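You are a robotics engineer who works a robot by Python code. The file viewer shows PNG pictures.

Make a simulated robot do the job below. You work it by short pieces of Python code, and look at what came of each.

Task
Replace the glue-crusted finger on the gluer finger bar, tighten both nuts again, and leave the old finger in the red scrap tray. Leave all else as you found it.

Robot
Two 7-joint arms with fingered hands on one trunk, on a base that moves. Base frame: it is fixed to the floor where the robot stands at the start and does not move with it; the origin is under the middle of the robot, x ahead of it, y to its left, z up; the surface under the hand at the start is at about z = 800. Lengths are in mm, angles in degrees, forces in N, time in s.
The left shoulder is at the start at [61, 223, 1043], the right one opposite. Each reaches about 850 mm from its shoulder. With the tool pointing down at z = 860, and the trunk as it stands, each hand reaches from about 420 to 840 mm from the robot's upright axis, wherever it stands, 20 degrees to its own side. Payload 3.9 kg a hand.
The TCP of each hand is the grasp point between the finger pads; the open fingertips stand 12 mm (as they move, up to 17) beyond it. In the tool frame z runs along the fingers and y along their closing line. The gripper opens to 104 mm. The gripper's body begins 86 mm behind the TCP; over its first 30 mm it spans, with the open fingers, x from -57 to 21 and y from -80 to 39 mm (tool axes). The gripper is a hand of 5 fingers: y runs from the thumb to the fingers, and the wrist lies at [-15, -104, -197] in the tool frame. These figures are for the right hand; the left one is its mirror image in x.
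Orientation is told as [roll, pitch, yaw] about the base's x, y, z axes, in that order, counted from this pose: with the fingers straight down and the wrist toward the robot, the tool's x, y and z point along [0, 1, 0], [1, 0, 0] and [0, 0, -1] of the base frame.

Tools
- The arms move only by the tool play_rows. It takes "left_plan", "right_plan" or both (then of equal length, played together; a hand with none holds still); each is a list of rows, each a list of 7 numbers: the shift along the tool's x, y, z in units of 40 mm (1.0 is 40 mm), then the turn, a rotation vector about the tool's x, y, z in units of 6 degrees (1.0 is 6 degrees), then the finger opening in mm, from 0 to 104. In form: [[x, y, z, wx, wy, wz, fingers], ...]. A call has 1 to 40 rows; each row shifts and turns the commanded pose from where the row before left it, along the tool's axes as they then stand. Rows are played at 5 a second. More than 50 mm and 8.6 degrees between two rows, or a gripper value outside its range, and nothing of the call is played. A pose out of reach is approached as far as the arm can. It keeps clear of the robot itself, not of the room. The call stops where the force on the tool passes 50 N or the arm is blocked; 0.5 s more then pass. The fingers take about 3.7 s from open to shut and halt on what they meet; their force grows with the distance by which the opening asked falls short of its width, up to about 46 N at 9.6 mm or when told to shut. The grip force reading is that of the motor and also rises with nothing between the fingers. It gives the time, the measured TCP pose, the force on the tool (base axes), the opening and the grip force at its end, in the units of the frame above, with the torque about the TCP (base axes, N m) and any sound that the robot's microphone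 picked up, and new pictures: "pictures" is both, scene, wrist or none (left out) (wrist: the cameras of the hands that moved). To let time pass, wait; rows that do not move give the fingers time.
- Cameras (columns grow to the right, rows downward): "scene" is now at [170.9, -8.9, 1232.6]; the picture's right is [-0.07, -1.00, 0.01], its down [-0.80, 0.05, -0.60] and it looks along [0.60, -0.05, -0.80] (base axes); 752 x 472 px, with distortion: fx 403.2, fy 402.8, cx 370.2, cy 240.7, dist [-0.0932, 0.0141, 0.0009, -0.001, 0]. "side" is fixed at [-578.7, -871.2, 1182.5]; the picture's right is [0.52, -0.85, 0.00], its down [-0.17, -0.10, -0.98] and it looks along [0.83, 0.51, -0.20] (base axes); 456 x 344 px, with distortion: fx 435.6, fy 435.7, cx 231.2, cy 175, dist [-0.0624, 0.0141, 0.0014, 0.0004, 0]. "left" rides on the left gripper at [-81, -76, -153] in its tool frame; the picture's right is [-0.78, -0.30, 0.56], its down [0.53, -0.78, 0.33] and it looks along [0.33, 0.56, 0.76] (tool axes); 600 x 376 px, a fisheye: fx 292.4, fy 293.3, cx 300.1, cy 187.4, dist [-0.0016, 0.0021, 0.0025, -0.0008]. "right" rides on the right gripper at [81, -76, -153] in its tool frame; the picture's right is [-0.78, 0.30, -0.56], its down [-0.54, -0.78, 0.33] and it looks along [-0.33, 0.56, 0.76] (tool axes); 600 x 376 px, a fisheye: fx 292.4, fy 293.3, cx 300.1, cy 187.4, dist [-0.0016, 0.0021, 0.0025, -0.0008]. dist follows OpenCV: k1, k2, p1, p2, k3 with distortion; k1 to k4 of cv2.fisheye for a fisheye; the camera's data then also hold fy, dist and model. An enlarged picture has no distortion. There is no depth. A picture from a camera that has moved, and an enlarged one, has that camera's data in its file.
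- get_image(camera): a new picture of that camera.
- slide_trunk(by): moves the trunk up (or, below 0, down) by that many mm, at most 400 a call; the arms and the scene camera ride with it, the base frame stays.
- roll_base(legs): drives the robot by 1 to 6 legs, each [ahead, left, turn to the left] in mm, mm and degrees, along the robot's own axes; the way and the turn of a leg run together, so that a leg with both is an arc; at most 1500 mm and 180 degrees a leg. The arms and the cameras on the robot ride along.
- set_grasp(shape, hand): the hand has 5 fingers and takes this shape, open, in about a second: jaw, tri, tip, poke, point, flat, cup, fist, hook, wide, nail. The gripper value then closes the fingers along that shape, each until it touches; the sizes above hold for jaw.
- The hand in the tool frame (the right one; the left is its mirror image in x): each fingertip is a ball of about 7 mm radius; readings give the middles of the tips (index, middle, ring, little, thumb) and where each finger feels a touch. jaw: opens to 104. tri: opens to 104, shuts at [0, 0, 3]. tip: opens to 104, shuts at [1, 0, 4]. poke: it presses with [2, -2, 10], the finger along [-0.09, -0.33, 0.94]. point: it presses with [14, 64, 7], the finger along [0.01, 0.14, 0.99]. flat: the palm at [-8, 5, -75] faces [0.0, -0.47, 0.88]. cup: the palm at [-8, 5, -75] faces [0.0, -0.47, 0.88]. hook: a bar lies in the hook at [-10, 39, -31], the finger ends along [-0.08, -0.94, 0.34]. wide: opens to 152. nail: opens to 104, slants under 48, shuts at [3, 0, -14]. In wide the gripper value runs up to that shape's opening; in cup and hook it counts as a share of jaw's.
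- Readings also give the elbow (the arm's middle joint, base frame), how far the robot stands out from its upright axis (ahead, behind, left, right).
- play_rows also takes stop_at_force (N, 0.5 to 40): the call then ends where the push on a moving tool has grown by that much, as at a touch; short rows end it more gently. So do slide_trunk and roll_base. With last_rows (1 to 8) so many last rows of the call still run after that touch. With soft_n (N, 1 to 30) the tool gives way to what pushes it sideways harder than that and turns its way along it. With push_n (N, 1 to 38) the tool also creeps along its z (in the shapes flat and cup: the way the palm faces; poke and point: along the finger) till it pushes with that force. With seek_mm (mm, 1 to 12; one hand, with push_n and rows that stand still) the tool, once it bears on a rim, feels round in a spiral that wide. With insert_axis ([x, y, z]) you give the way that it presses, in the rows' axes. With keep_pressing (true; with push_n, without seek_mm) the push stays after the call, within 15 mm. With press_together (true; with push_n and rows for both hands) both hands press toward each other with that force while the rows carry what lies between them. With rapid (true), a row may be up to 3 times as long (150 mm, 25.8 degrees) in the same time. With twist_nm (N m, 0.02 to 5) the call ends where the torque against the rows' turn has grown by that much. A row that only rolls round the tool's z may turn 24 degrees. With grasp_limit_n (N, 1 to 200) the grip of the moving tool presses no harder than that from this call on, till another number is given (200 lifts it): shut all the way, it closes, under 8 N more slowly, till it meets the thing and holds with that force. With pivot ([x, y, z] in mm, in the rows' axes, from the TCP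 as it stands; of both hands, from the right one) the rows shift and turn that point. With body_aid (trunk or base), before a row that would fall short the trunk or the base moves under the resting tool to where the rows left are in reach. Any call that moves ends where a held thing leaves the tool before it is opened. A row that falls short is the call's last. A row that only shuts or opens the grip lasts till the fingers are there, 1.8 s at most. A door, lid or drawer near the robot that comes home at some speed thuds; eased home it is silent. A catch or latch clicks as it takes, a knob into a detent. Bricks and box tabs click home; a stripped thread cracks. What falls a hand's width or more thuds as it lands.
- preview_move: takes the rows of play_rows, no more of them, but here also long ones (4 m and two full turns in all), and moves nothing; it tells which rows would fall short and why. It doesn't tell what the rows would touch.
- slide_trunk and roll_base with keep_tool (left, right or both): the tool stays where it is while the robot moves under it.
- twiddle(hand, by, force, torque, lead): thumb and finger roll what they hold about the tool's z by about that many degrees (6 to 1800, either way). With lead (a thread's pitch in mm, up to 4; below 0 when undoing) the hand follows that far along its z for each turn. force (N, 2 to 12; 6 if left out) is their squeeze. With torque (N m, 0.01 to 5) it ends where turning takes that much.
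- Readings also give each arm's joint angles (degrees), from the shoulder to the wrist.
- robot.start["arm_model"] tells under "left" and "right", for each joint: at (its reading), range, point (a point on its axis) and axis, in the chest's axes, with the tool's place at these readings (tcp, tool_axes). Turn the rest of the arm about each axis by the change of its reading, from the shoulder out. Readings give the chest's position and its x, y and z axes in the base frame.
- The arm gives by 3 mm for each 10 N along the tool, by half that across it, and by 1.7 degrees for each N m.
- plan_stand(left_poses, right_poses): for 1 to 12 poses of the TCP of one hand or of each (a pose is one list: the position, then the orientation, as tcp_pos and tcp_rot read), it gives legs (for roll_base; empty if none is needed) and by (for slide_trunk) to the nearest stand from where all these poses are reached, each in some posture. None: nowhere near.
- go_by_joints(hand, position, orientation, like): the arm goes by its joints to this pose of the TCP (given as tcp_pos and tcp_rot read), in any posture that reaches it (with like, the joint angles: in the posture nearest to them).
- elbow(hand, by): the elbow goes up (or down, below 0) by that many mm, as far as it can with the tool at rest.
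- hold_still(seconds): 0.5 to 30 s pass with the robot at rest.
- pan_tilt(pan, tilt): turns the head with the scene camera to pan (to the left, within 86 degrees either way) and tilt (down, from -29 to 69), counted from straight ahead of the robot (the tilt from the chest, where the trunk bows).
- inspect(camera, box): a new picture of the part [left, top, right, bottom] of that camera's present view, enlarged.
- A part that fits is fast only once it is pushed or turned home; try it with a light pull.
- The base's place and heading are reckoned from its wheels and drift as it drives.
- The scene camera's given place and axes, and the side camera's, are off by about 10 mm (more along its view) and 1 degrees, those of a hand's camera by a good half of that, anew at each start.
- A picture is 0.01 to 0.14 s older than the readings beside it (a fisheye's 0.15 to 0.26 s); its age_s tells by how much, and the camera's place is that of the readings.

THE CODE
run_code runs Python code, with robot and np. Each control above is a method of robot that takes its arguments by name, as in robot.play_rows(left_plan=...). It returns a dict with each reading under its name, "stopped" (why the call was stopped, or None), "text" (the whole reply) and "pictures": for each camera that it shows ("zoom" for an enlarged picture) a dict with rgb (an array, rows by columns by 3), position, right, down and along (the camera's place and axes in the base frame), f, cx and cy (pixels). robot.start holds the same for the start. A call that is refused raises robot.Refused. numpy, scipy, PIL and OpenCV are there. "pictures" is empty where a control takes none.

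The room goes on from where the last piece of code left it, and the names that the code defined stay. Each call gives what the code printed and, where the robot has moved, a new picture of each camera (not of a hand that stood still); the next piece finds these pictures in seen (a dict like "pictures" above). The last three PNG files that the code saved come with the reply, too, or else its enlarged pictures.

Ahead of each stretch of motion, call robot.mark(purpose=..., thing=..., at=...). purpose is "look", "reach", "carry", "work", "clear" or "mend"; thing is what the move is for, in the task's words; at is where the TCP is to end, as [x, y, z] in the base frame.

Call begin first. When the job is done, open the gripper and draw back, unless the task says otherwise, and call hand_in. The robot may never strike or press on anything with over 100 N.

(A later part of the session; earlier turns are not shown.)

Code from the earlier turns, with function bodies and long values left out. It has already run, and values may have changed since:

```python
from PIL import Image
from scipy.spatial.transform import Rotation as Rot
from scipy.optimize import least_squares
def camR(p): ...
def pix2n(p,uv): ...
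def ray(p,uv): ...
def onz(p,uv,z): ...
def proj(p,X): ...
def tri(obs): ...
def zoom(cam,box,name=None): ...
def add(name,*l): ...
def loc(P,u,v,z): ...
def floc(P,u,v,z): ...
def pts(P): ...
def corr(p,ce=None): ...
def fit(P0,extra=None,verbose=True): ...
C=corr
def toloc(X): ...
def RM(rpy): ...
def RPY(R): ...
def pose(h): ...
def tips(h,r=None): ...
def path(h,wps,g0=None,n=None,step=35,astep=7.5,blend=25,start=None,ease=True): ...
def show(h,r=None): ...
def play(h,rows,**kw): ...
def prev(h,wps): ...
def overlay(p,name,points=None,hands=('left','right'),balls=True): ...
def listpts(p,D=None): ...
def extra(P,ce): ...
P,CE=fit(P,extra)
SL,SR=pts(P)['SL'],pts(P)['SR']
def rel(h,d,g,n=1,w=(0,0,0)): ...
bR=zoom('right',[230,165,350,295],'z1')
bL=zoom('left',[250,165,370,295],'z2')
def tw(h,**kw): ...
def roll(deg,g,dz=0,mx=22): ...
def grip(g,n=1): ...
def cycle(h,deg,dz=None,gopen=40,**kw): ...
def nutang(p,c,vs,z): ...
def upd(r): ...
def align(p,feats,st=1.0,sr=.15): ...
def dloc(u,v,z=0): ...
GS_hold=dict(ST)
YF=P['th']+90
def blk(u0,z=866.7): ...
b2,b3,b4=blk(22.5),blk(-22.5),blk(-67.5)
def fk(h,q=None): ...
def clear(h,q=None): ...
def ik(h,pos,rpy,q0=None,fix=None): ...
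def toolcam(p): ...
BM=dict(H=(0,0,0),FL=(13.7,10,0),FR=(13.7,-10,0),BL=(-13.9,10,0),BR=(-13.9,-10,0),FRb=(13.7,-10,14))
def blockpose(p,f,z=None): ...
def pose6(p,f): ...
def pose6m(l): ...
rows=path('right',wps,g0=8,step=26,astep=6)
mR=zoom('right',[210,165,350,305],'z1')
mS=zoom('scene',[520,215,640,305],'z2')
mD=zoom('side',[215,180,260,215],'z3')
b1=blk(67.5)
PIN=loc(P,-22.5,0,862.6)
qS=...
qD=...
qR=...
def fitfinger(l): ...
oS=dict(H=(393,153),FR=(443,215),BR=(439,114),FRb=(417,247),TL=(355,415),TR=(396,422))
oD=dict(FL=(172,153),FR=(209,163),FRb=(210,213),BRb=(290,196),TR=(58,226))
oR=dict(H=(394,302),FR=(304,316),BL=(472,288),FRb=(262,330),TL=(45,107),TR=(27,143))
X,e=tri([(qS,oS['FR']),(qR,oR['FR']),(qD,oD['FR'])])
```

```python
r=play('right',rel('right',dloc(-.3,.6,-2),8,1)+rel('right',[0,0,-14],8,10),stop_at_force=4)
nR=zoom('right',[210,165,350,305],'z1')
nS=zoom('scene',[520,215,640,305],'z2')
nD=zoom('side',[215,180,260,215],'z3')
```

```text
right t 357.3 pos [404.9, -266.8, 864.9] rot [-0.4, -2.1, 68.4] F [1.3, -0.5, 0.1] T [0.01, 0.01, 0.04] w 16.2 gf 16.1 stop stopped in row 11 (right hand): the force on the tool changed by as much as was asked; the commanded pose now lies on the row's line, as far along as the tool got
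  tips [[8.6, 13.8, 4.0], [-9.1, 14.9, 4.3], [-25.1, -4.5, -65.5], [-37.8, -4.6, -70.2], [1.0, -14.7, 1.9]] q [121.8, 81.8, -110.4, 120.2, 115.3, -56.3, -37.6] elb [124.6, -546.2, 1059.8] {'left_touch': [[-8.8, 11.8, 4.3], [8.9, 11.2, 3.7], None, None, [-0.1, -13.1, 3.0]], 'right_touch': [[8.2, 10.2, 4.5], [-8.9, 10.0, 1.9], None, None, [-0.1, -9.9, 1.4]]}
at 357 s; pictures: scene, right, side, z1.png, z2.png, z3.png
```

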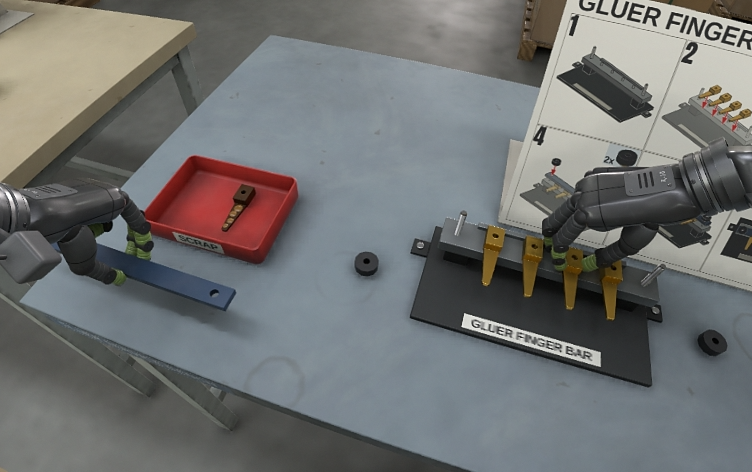

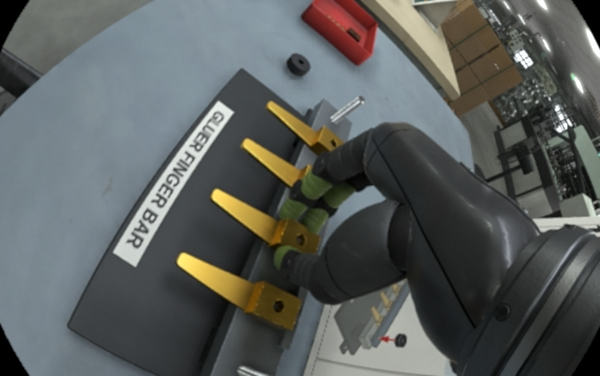

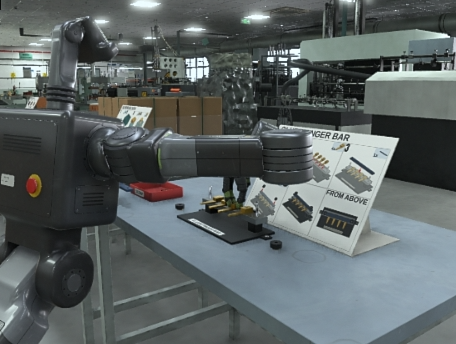

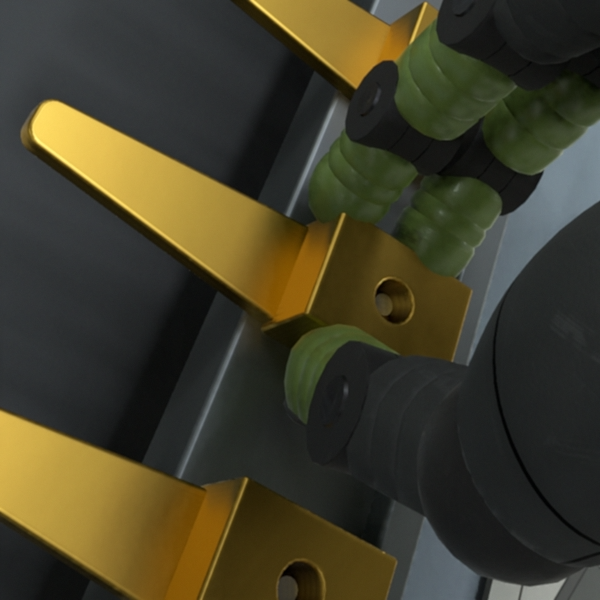

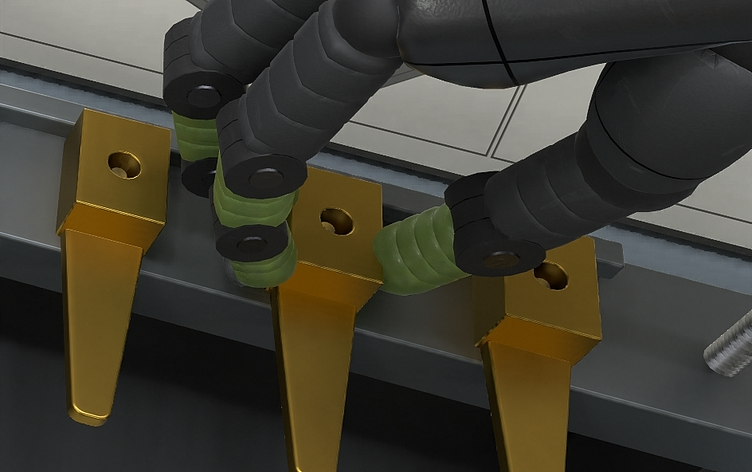

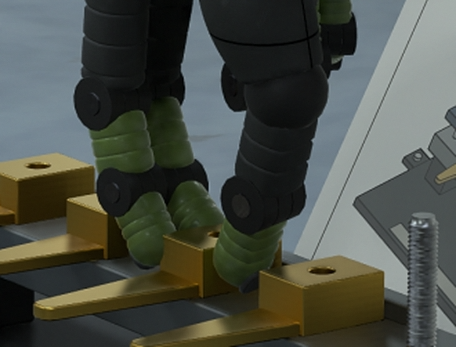

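```python
robot.mark(purpose='clear',thing='new finger',at=[310.,-437.,930.])
r=play('right',grip(23,2))
p=pose('right')[0]
r=play('right',rel('right',[0,0,6],23,1)+rel('right',[0,0,12],23,1)+path('right',[(p+[0,0,58],[0,0,66],28),(loc(P,-110,-15,942),[0,0,55],38),((310,-437,930),[0,0,42],46)],g0=23,start=(p+[0,0,18],pose('right')[1]),step=30))
oS_=zoom('scene',[430,200,680,340],'z1')
oR_=zoom('right',[200,0,330,200],'z2')
oD_=zoom('side',[195,175,290,255],'z3')
```

```text
right t 358.4 pos [403.7, -266.0, 864.1] rot [-0.4, -2.1, 68.4] F [0.5, 0.6, 0.6] T [-0.02, -0.01, -0.01] w 20.2 gf 0.0 stop None
  tips [[7.6, 17.6, 4.5], [-8.5, 17.6, 3.9], [-25.1, -4.5, -65.5], [-37.8, -4.6, -70.2], [-0.3, -18.2, 3.4]] q [121.7, 81.9, -110.4, 120.3, 115.3, -56.3, -37.6] elb [123.9, -543.6, 1059.1] {'left_touch': [[-8.1, 11.2, 4.3], [8.8, 10.3, 3.7], None, None, [-0.2, -13.1, 2.6]]}
right t 362.0 pos [310.8, -437.7, 929.3] rot [0.0, 0.4, 41.9] F [0.1, -0.3, 0.1] T [0.0, 0.01, -0.03] w 43.2 gf 0.1 stop None
  tips [[9.6, 29.8, 3.9], [-9.5, 28.5, 4.0], [-25.2, -7.9, -55.8], [-36.8, -8.0, -61.6], [-1.6, -30.1, 2.9]] q [134.6, 111.5, -97.0, 118.4, 110.7, -86.6, -29.5] elb [-21.8, -535.0, 985.3] {'left_touch': [[-7.9, 9.7, 4.4], [9.2, 10.3, 3.4], None, None, [0.2, -13.5, 3.0]]}
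at 362 s; pictures: scene, right, side, z1.png, z2.png, z3.png
```

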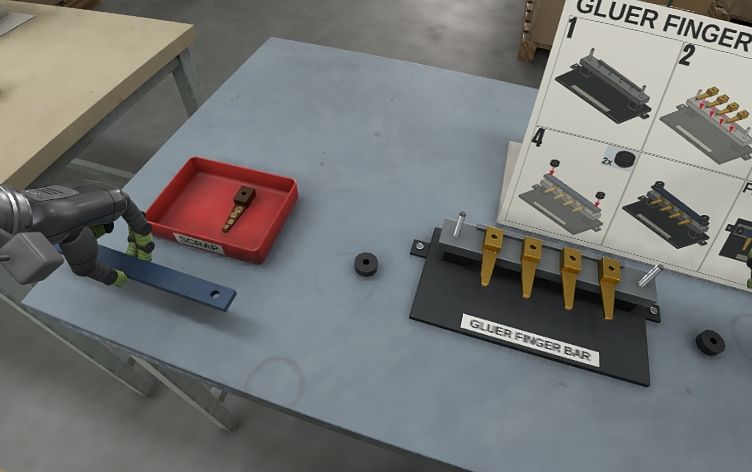

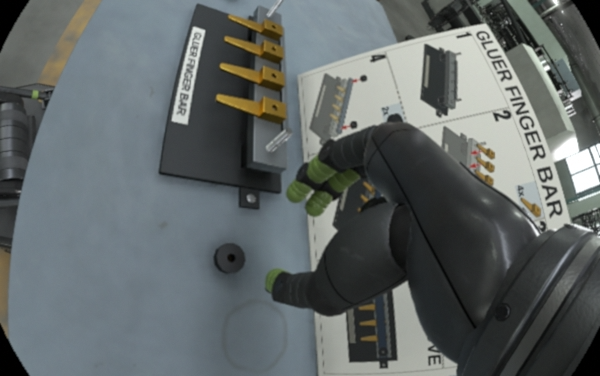

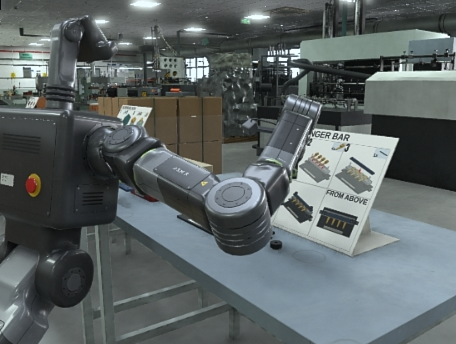

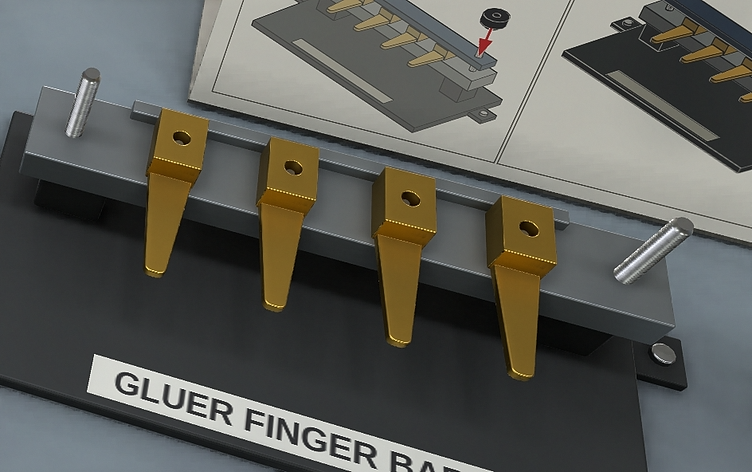

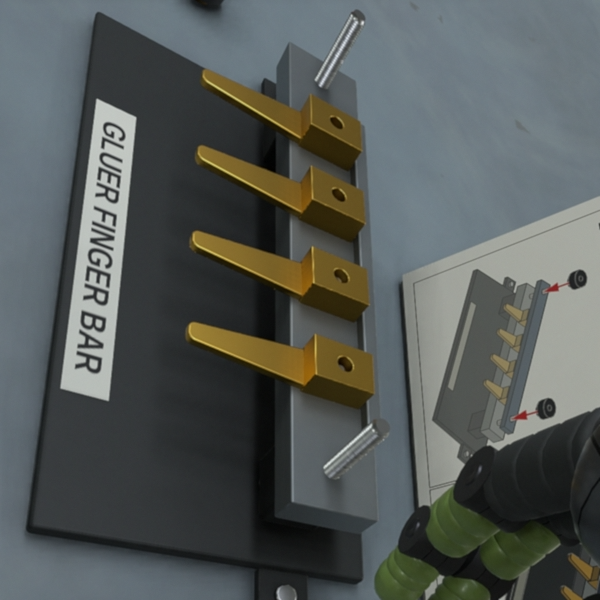

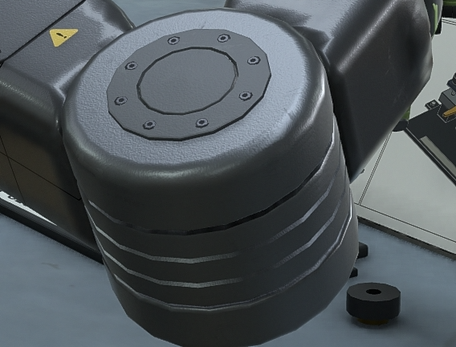

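```python
robot.mark(purpose='carry',thing='clamp strip of the finger bar',at=list(GS_hold['left_tcp_pos']))
U=np.array([418.2,-245.9,903.]);ro=[0.2,-0.15,-23.3]
r=play('left',path('left',[(loc(P,330,-165,920),ro,10),(loc(P,50,-45,938),ro,10),(U+[0,0,26],ro,10),(U,ro,10)],g0=10,step=30))
pL2=zoom('left',[420,85,500,165]);pL3=zoom('left',[170,265,255,330])
pS1=zoom('scene',[420,180,510,250]);pS2=zoom('scene',[620,235,710,305])
pR=zoom('right',[255,110,330,185],'z3')
Image.fromarray(np.hstack([pL3['rgb'],pL2['rgb']])).save('z1.png')
Image.fromarray(np.vstack([pS1['rgb'],pS2['rgb']])).save('z2.png')
```

```text
left t 367.2 pos [418.6, -246.7, 903.3] rot [0.2, -0.1, -23.2] F [-1.3, -0.5, -1.7] T [0.0, 0.01, -0.01] w 15.2 gf 22.0 stop None
  tips [[-10.4, 15.6, 4.7], [9.1, 15.5, 4.1], [24.9, -3.9, -65.2], [37.4, -6.4, -69.8], [-1.1, -17.7, 2.9]] q [112.8, -16.2, -90.2, 84.6, -114.4, 80.3, -98.7] elb [361.2, 113.0, 1110.5] {'left_touch': [[-9.7, 10.9, 4.5], [9.3, 10.3, 4.0], None, None, [-1.2, -12.7, 3.2]]}
at 367 s; pictures: scene, left, side, z3.png, z1.png, z2.png
```

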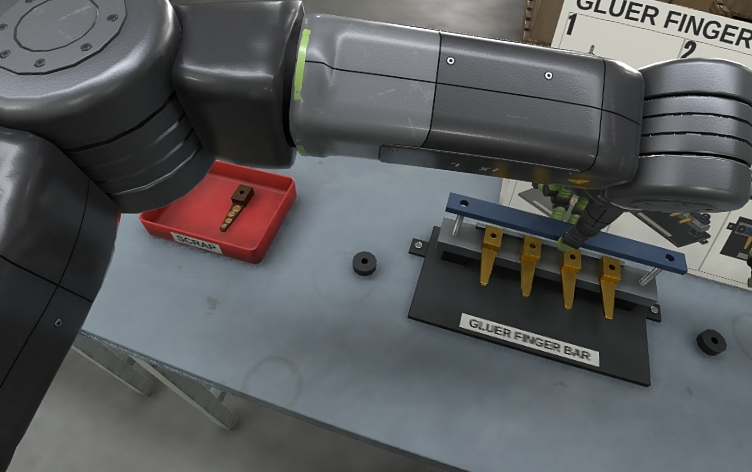

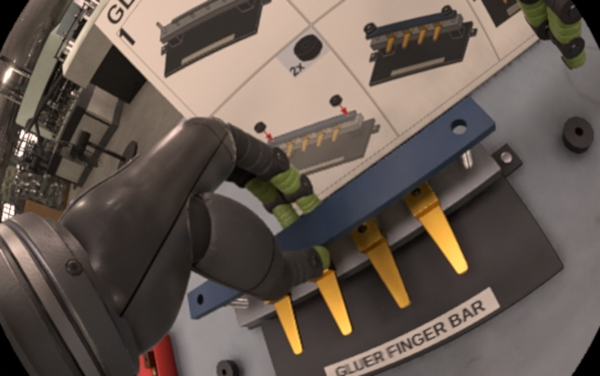

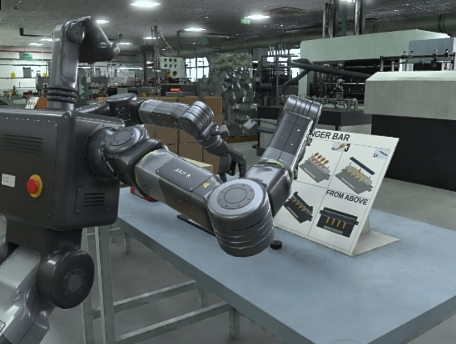

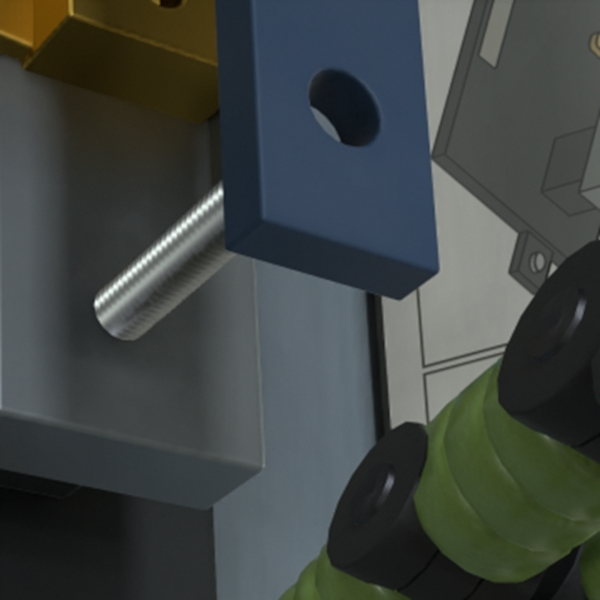

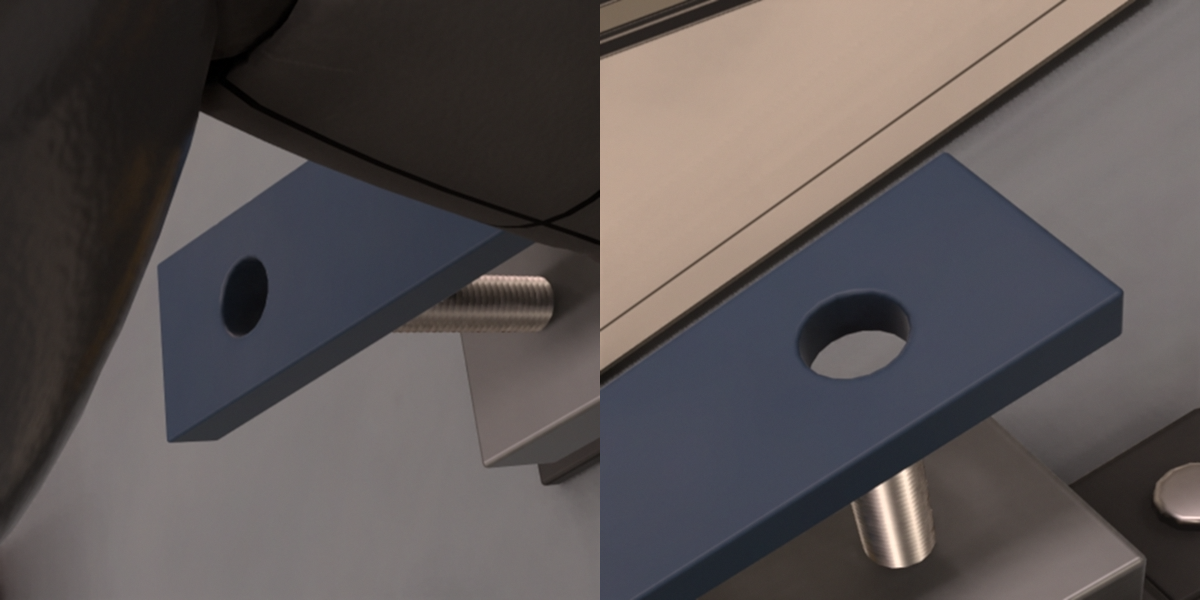

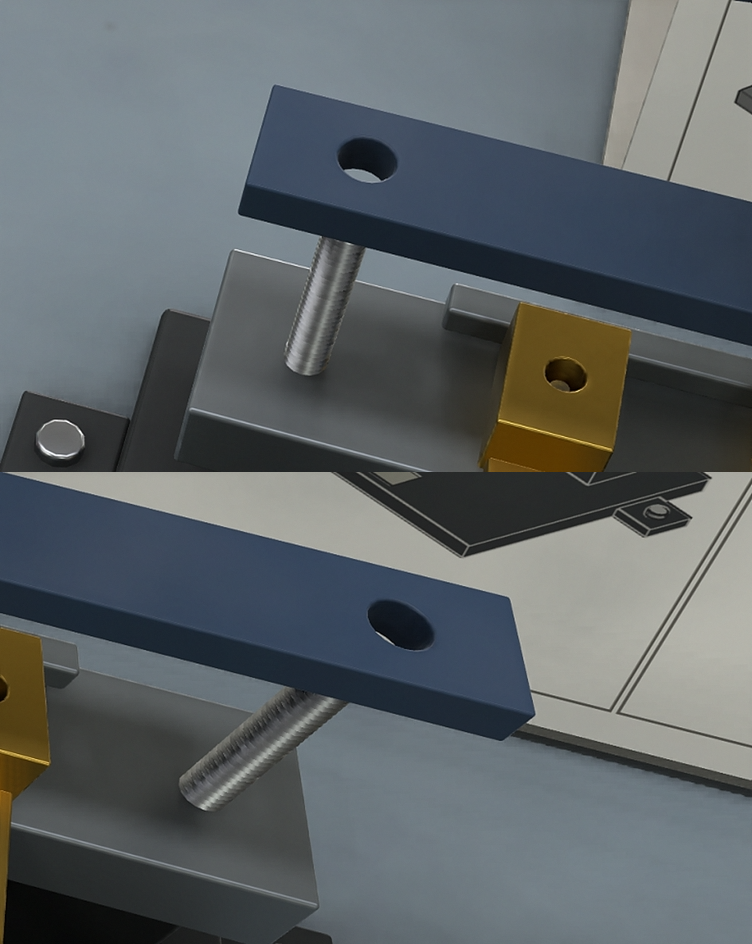

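```python
r=play('left',rel('left',dloc(-.5,0,-5),10,2)+rel('left',[0,0,-8],10,5)+rel('left',[0,0,-16],10,5)+rel('left',[0,0,-6],10,5),stop_at_force=4)
pS1=zoom('scene',[420,180,510,250]);pS2=zoom('scene',[620,235,710,305])
Image.fromarray(np.vstack([pS1['rgb'],pS2['rgb']])).save('z2.png')
pR=zoom('right',[200,0,330,200],'z3')
```

```text
left t 371.4 pos [418.6, -247.4, 870.9] rot [0.3, -0.1, -23.2] F [-0.3, -0.2, -2.2] T [0.03, -0.04, 0.01] w 15.2 gf 22.1 stop stopped in row 17 (left hand): the force on the tool changed by as much as was asked; the commanded pose now lies on the row's line, as far along as the tool got
  tips [[-9.3, 15.3, 3.5], [9.1, 15.5, 4.1], [24.9, -3.9, -65.2], [37.4, -6.4, -69.8], [-0.5, -17.5, 2.3]] q [110.2, -16.6, -93.6, 85.0, -117.1, 78.1, -96.6] elb [364.7, 107.4, 1099.2] {'left_touch': [[-9.1, 11.0, 4.0], [8.9, 11.5, 4.0], None, None, [0.1, -12.8, 2.6]]}
at 371 s; pictures: scene, left, side, z2.png, z3.png
```

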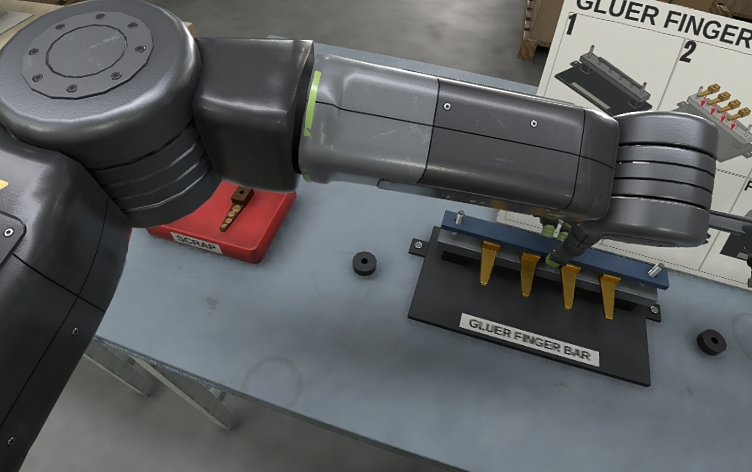

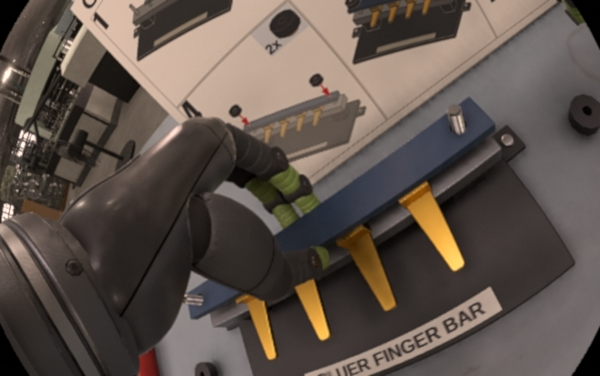

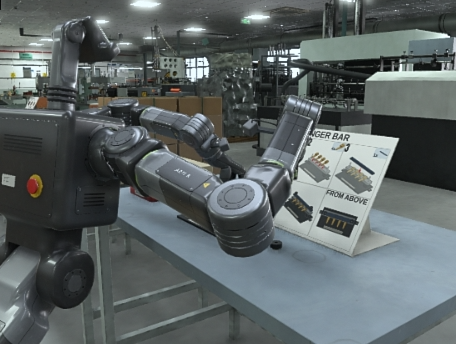

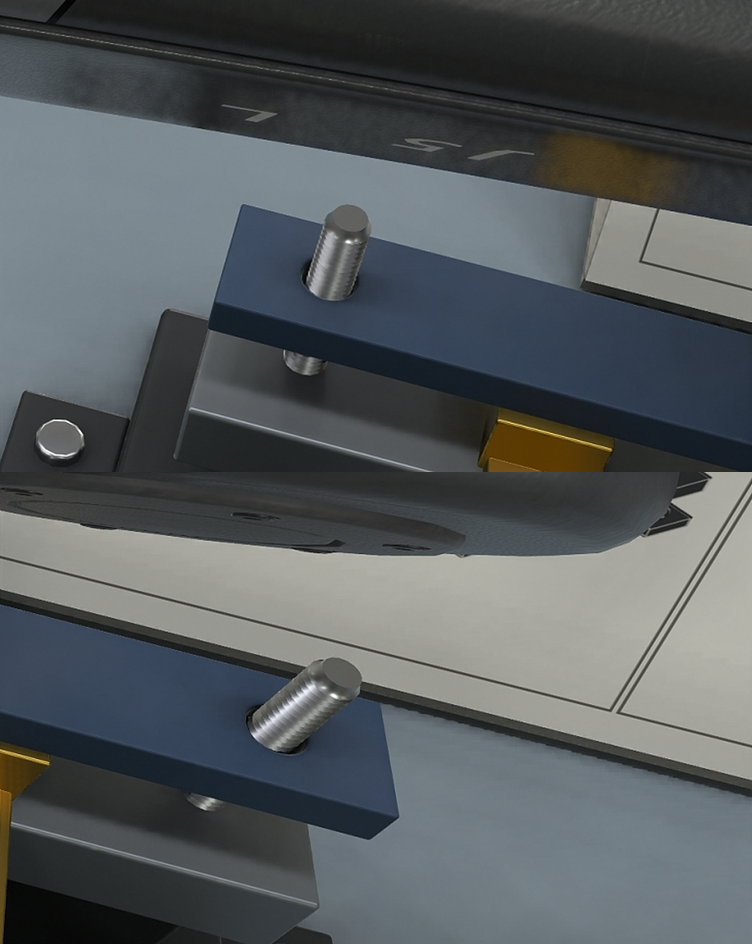

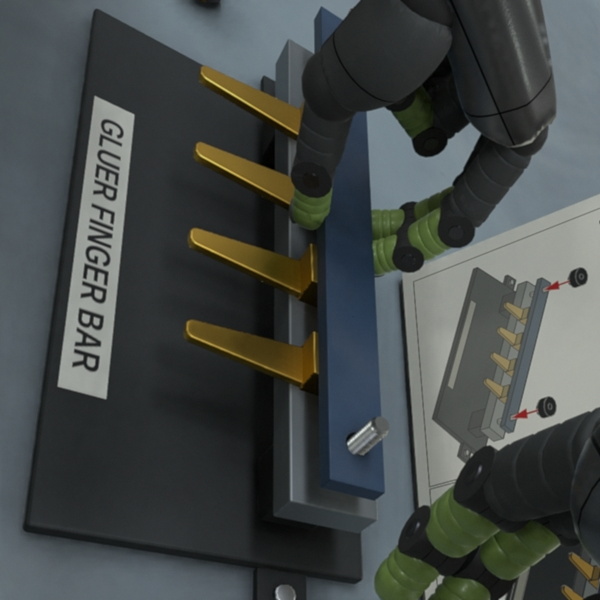

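```python
robot.mark(purpose='clear',thing='clamp strip of the finger bar',at=loc(P,0,0,925).tolist())
r=play('left',grip(36))
NLp=np.array([450.1,-34.2,816.]);NRp=np.array([309.7,-436.8,815.3])
robot.mark(purpose='reach',thing='both nuts',at=NLp.tolist())
p=pose('left')[0];n=17
ll=path('left',[(p+[0,0,52],[0,0,-23],40),(loc(P,130,-15,935),[0,0,-27],44),(NLp+[0,0,80],[0,0,-30],46),(NLp+[0,0,22],[0,0,-30],46)],g0=36,n=n,blend=20)
rr=path('right',[(NRp+[0,0,22],[0,0,30],46)],g0=46,n=n)
r=upd(robot.play_rows(left_plan=ll,right_plan=rr));show('left');show('right')
qR_=zoom('right',[230,165,350,295],'z1');qL_=zoom('left',[250,165,370,295],'z2')
```

```text
left t 372.9 pos [418.8, -247.6, 870.7] rot [0.2, -0.1, -23.2] F [-0.5, -0.2, 0.6] T [0.0, 0.02, 0.0] w 34.6 gf 0.0 stop None
  tips [[-9.3, 24.7, 3.5], [8.8, 25.8, 3.9], [25.6, -7.1, -56.0], [35.8, -9.1, -62.4], [-0.3, -25.9, 2.7]] q [110.1, -16.6, -93.7, 84.9, -117.1, 78.1, -96.6] elb [364.7, 107.4, 1099.2] {}
left t 376.8 pos [449.3, -34.1, 837.4] rot [-0.1, -0.2, -30.0] F [-0.2, -0.8, 0.0] T [0.03, 0.0, -0.01] w 43.1 gf 0.0 stop None
  tips [[-8.3, 30.0, 4.5], [8.1, 30.0, 5.0], [25.6, -7.1, -56.0], [36.2, -7.9, -61.9], [-0.2, -30.8, 2.5]] q [103.8, 23.7, -95.5, 118.0, -124.2, 70.4, -107.9] elb [370.4, 334.5, 1057.8] {}
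right t 376.8 pos [308.1, -437.7, 837.4] rot [0.2, -0.2, 30.1] F [0.6, 0.3, 0.2] T [0.0, -0.02, 0.01] w 43.2 gf 0.0 stop None
  tips [[9.6, 29.8, 3.9], [-9.5, 28.5, 4.0], [-25.2, -7.9, -55.8], [-36.8, -8.0, -61.6], [-1.6, -30.1, 2.9]] q [129.4, 120.8, -108.4, 125.8, 97.2, -70.2, -24.3] elb [-69.4, -513.4, 964.1] {}
at 377 s; pictures: scene, right, left, side, z1.png, z2.png
```

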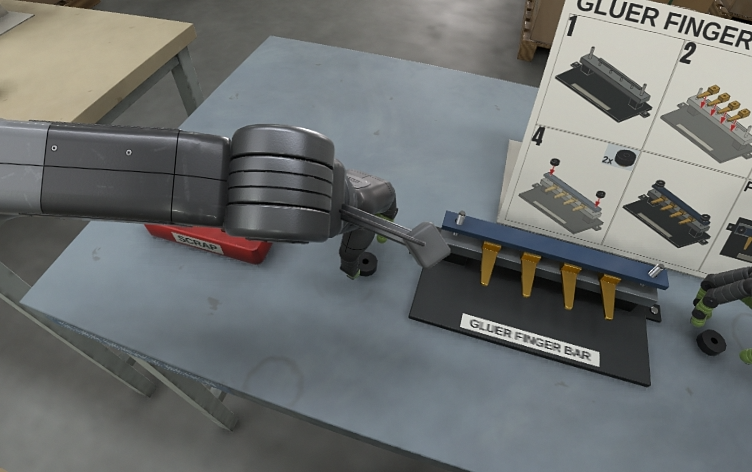

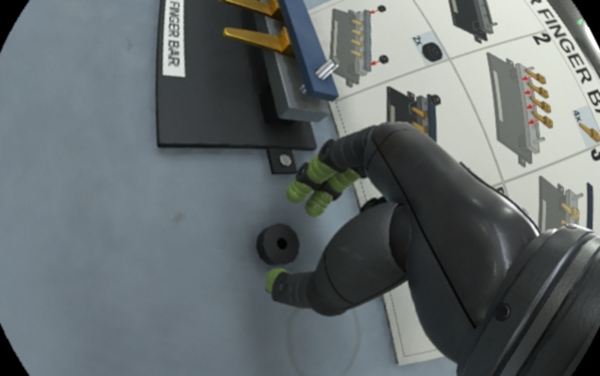

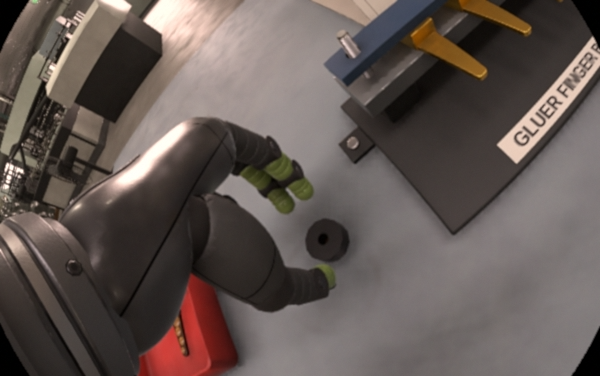

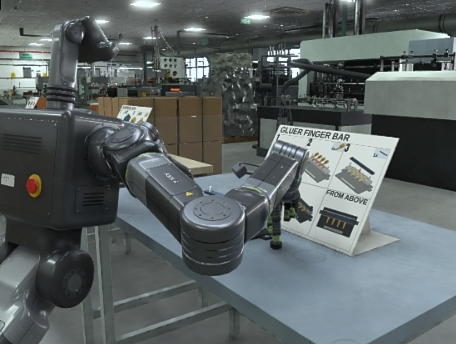

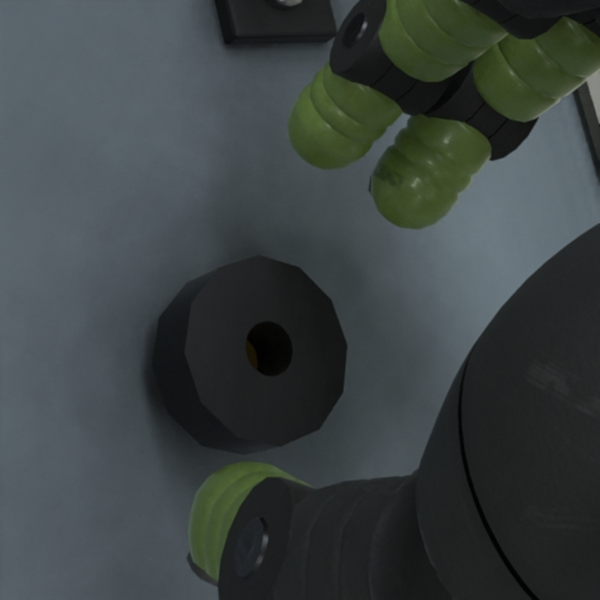

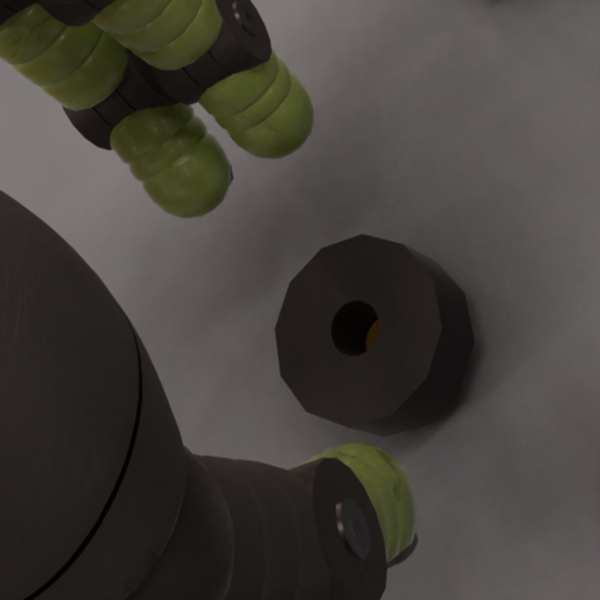

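```python
def nutpose(p,c,vs,tilt=False):
    q=toolcam(p)
    def res(x):
        R=Rot.from_rotvec(np.radians([x[4],x[5],0])).as_matrix() if tilt else np.eye(3)
        V=np.array([proj(q,x[:3]+R@[15.1*np.cos(a),15.1*np.sin(a),0]) for a in np.radians(x[3]+30*np.arange(12))])
        r=list(proj(q,x[:3])-c)
        for uv in vs: d=V-uv;r+=list(d[np.argmin(np.linalg.norm(d,axis=1))])
        return np.r_[r,x[4:]*.01]
    o,d=ray(q,c);best=None
    for z in (0,20):
        for a in (3,13,23):
            s=least_squares(res,np.r_[o+d*(z-o[2])/d[2],a,.5,.5])
            if best is None or s.cost<best.cost: best=s
    return best.x,round(best.cost,1)
refR=nutpose(bR,(327,309),[(310,209),(391,253),(409,294),(410,341),(388,390),(352,412),(241,280),(241,334)]);print(refR)
refL=nutpose(bL,(275,302),[(270,203),(318,207),(353,240),(364,292),(190,315),(198,364),(198,265)]);print(refL)
nR_=nutpose(qR_,(269,348),[(260,255),(299,266),(331,299),(347,345),(344,392),(320,429),(185,351),(200,399),(190,303),(219,267)]);print(nR_)
nL_=nutpose(qL_,(355,328),[(363,234),(403,244),(432,276),(441,323),(322,248),(290,283),(275,329),(281,376),(307,411)]);print(nL_)
```

```text
(array([-2.86, -0.66,  1.93, -8.25,  0.  ,  0.  ]), np.float64(100.3))
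(array([-1.3 ,  1.97, -2.3 , 24.09,  0.  ,  0.  ]), np.float64(24.2))
(array([-4.7 , -1.95, 21.2 , 30.25,  0.  ,  0.  ]), np.float64(8.2))
(array([-1.78,  3.11, 20.99, -0.6 ,  0.  ,  0.  ]), np.float64(6.1))
at 377 s; pictures: none, as the robot has not moved
```

```python
pr,Rr=pose('right');pl,Rl=pose('left')
rr=path('right',[(pr+Rr@[-2.4,-1.2,21.6],[0,0,45],40)],g0=44,n=5);ll=path('left',[(pl+Rl@[-2.2,-1.0,21.4],[0,0,-15],40)],g0=44,n=5)
r=upd(robot.play_rows(left_plan=ll,right_plan=rr,stop_at_force=4));show('left');show('right')
if r['stopped'] is None:
    r=upd(robot.play_rows(left_plan=grip(15,4),right_plan=grip(15,4),grasp_limit_n=12));show('left');show('right')
qR_=zoom('right',[230,165,350,295],'z1');qL_=zoom('left',[250,165,370,295],'z2')
qD_=zoom('side',[255,225,300,260],'z3')
```

```text
left t 378.5 pos [449.0, -35.1, 816.2] rot [-0.1, 0.1, -14.8] F [-0.4, 0.2, 0.1] T [-0.01, -0.03, 0.0] w 39.7 gf 0.0 stop None
  tips [[-8.8, 26.2, 4.1], [9.5, 28.7, 5.3], [25.6, -7.1, -56.0], [36.2, -7.9, -61.9], [0.2, -29.7, 2.6]] q [101.5, 18.4, -96.9, 117.2, -129.1, 81.2, -90.8] elb [378.7, 308.5, 1048.4] {}
right t 378.5 pos [309.6, -439.0, 815.9] rot [-0.1, 0.3, 44.7] F [0.1, 0.2, 0.4] T [-0.01, -0.05, 0.04] w 38.6 gf 0.1 stop None
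  tips [[8.9, 27.0, 4.6], [-8.7, 27.7, 3.7], [-25.2, -7.9, -55.8], [-36.8, -8.0, -61.6], [0.2, -27.8, 3.6]] q [130.6, 117.9, -113.8, 119.8, 103.8, -71.9, -42.6] elb [-50.7, -521.0, 967.7] {}
left t 381.1 pos [448.8, -35.2, 816.0] rot [-0.1, 0.1, -14.9] F [0.5, 0.9, 0.4] T [-0.07, 0.01, -0.01] w 21.6 gf 12.1 stop None
  tips [[-10.3, 15.7, 4.0], [8.4, 18.3, 3.8], [24.8, -4.5, -65.4], [36.5, -6.4, -69.5], [0.2, -20.0, 3.3]] q [101.5, 18.4, -96.9, 117.3, -129.1, 81.2, -90.9] elb [378.7, 308.5, 1048.4] {'left_touch': [[-6.2, 13.0, 4.3], [6.2, 13.6, 3.4], None, None, [-0.9, -14.0, 3.5]], 'right_touch': [[6.9, 12.0, 4.1], [-7.0, 13.1, 3.9], None, None, [-0.8, -13.7, 2.8]]}
right t 381.1 pos [308.1, -439.2, 816.0] rot [-0.2, 0.3, 44.7] F [0.1, -0.6, 0.2] T [0.01, 0.05, 0.0] w 22.0 gf 8.8 stop None
  tips [[9.7, 17.0, 3.4], [-8.6, 18.1, 4.3], [-25.3, -5.3, -65.3], [-38.0, -6.3, -69.5], [-0.5, -18.3, 3.1]] q [130.6, 117.9, -113.6, 119.9, 103.8, -72.0, -42.5] elb [-53.3, -518.9, 966.7] {'left_touch': [[-6.2, 13.0, 4.3], [6.2, 13.6, 3.4], None, None, [-0.9, -14.0, 3.5]], 'right_touch': [[6.9, 12.0, 4.1], [-7.0, 13.1, 3.9], None, None, [-0.8, -13.7, 2.8]]}
at 381 s; pictures: scene, right, left, side, z1.png, z2.png, z3.png
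```

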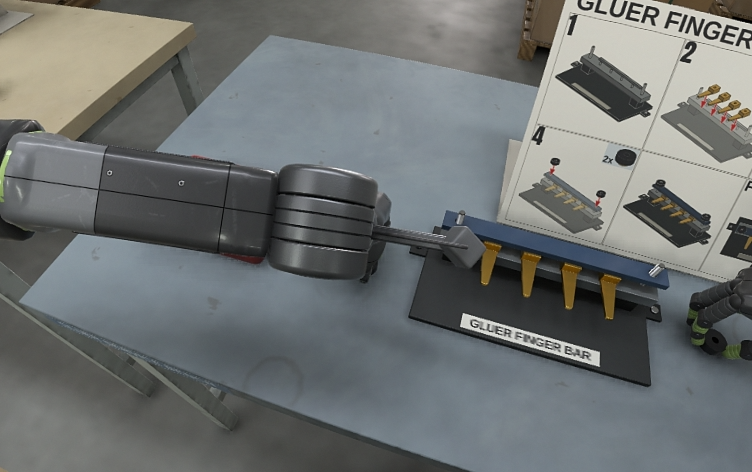

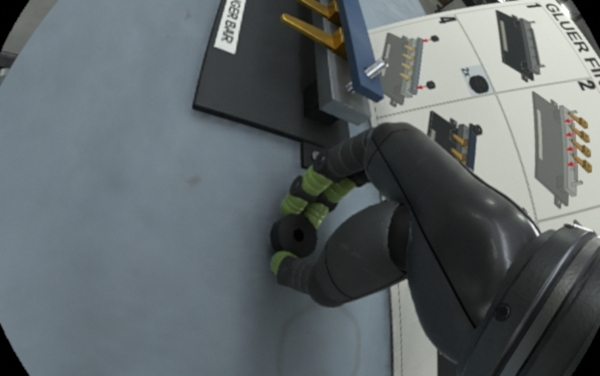

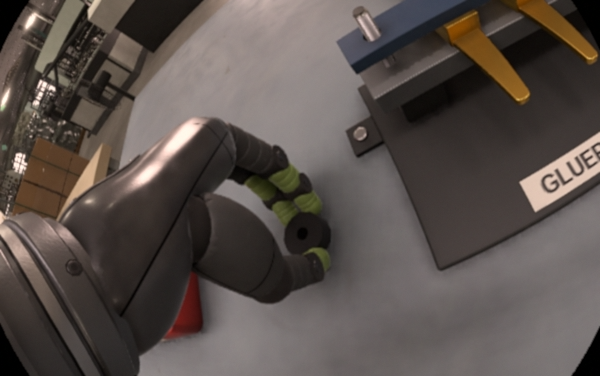

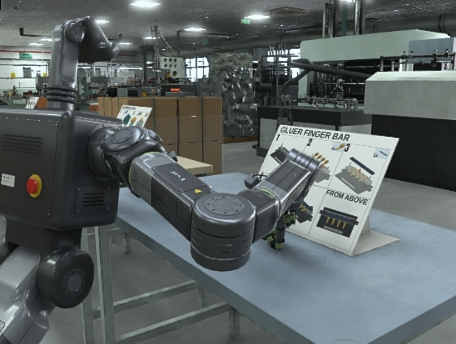

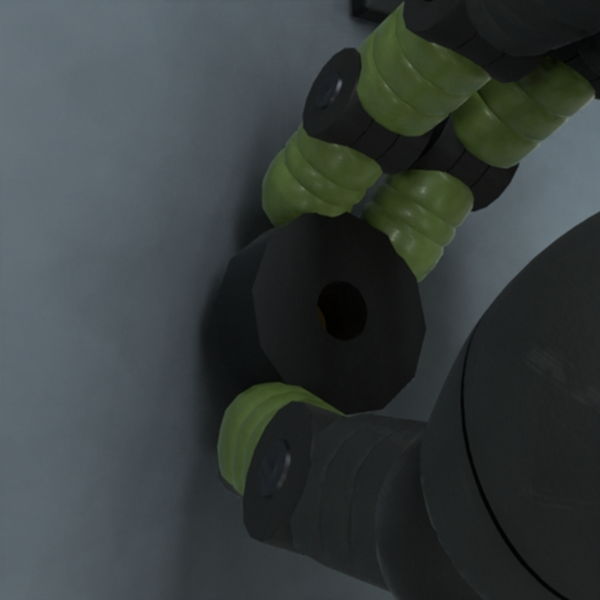

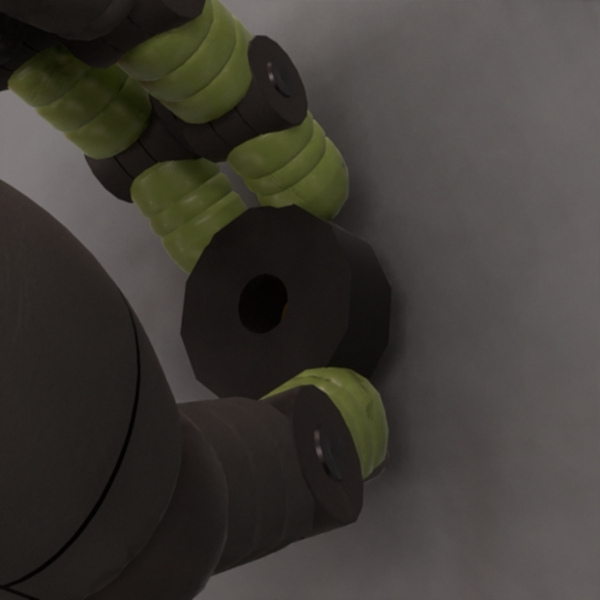

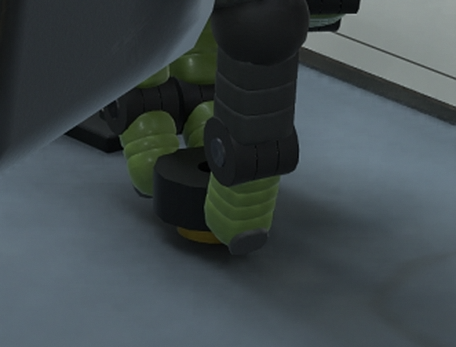

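```python
robot.mark(purpose='carry',thing='both nuts',at=[460.7,-143.6,893.])
pr=pose('right')[0];pl=pose('left')[0];n=14
HR=np.array([375,-350,911.]);HL=np.array([460.7,-143.6,911.])
rr=path('right',[(pr+[0,0,50],[0,0,47],15),(pr+[20,30,112],[0,0,53],15),(HR+[0,0,22],[0,0,60],15),(HR,[0,0,60],15)],g0=15,n=n,blend=18)
ll=path('left',[(pl+[0,0,50],[0,0,-6],15),(pl+[3,-35,112],[0,0,10],15),(HL+[0,0,22],[0,0,28],15),(HL,[0,0,30],15)],g0=15,n=n,blend=18)
r=upd(robot.play_rows(left_plan=ll,right_plan=rr));show('left');show('right')
sR=zoom('right',[230,165,350,295]);sL=zoom('left',[250,165,370,295])
sS1=zoom('scene',[420,170,510,240]);sS2=zoom('scene',[625,230,715,300])
def zat(cam,X,w=30,h=None,name=None):
    p=robot.get_image(camera=cam)['pictures'][cam];p['cam']=cam;u,v=proj(C(p),X);h=h or w;H,W=p['rgb'].shape[:2]
    return zoom(cam,[max(0,u-w),max(0,v-h),min(W,u+w),min(H,v+h)],name)
Image.fromarray(np.hstack([sL['rgb'],sR['rgb']])).save('z1.png')
Image.fromarray(np.vstack([sS1['rgb'],sS2['rgb']])).save('z2.png')
sD=zoom('side',[195,165,280,220],'z3')
```

```text
left t 384.6 pos [460.8, -143.8, 911.2] rot [0.4, -0.1, 29.7] F [-0.7, -0.4, 0.5] T [-0.01, 0.03, 0.01] w 21.8 gf 7.9 stop None
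  tips [[-9.0, 15.8, 3.8], [8.4, 18.3, 3.8], [25.7, -4.5, -65.1], [36.5, -6.4, -69.5], [0.2, -20.0, 3.3]] q [116.6, -14.5, -94.0, 80.2, -104.3, 105.0, -59.8] elb [358.6, 121.4, 1131.9] {'left_touch': [[-5.1, 13.1, 3.7], [6.2, 13.0, 4.2], None, None, [-1.3, -14.7, 3.0]], 'right_touch': [[6.3, 11.2, 3.2], [-8.0, 13.0, 3.9], None, None, [-2.5, -14.0, 4.0]]}
right t 384.6 pos [375.7, -348.9, 911.6] rot [0.2, -0.4, 60.0] F [-0.3, 0.7, -0.9] T [0.01, 0.01, 0.01] w 22.0 gf 8.1 stop None
  tips [[9.7, 17.0, 3.4], [-8.4, 18.0, 3.5], [-24.4, -5.1, -66.2], [-37.2, -5.3, -70.9], [-0.4, -19.2, 2.8]] q [129.9, 93.9, -105.3, 118.1, 116.6, -72.8, -35.7] elb [60.4, -550.2, 1037.1] {'left_touch': [[-5.1, 13.1, 3.7], [6.2, 13.0, 4.2], None, None, [-1.3, -14.7, 3.0]], 'right_touch': [[6.3, 11.2, 3.2], [-8.0, 13.0, 3.9], None, None, [-2.5, -14.0, 4.0]]}
at 385 s; pictures: scene, right, left, side, z1.png, z2.png, z3.png
```

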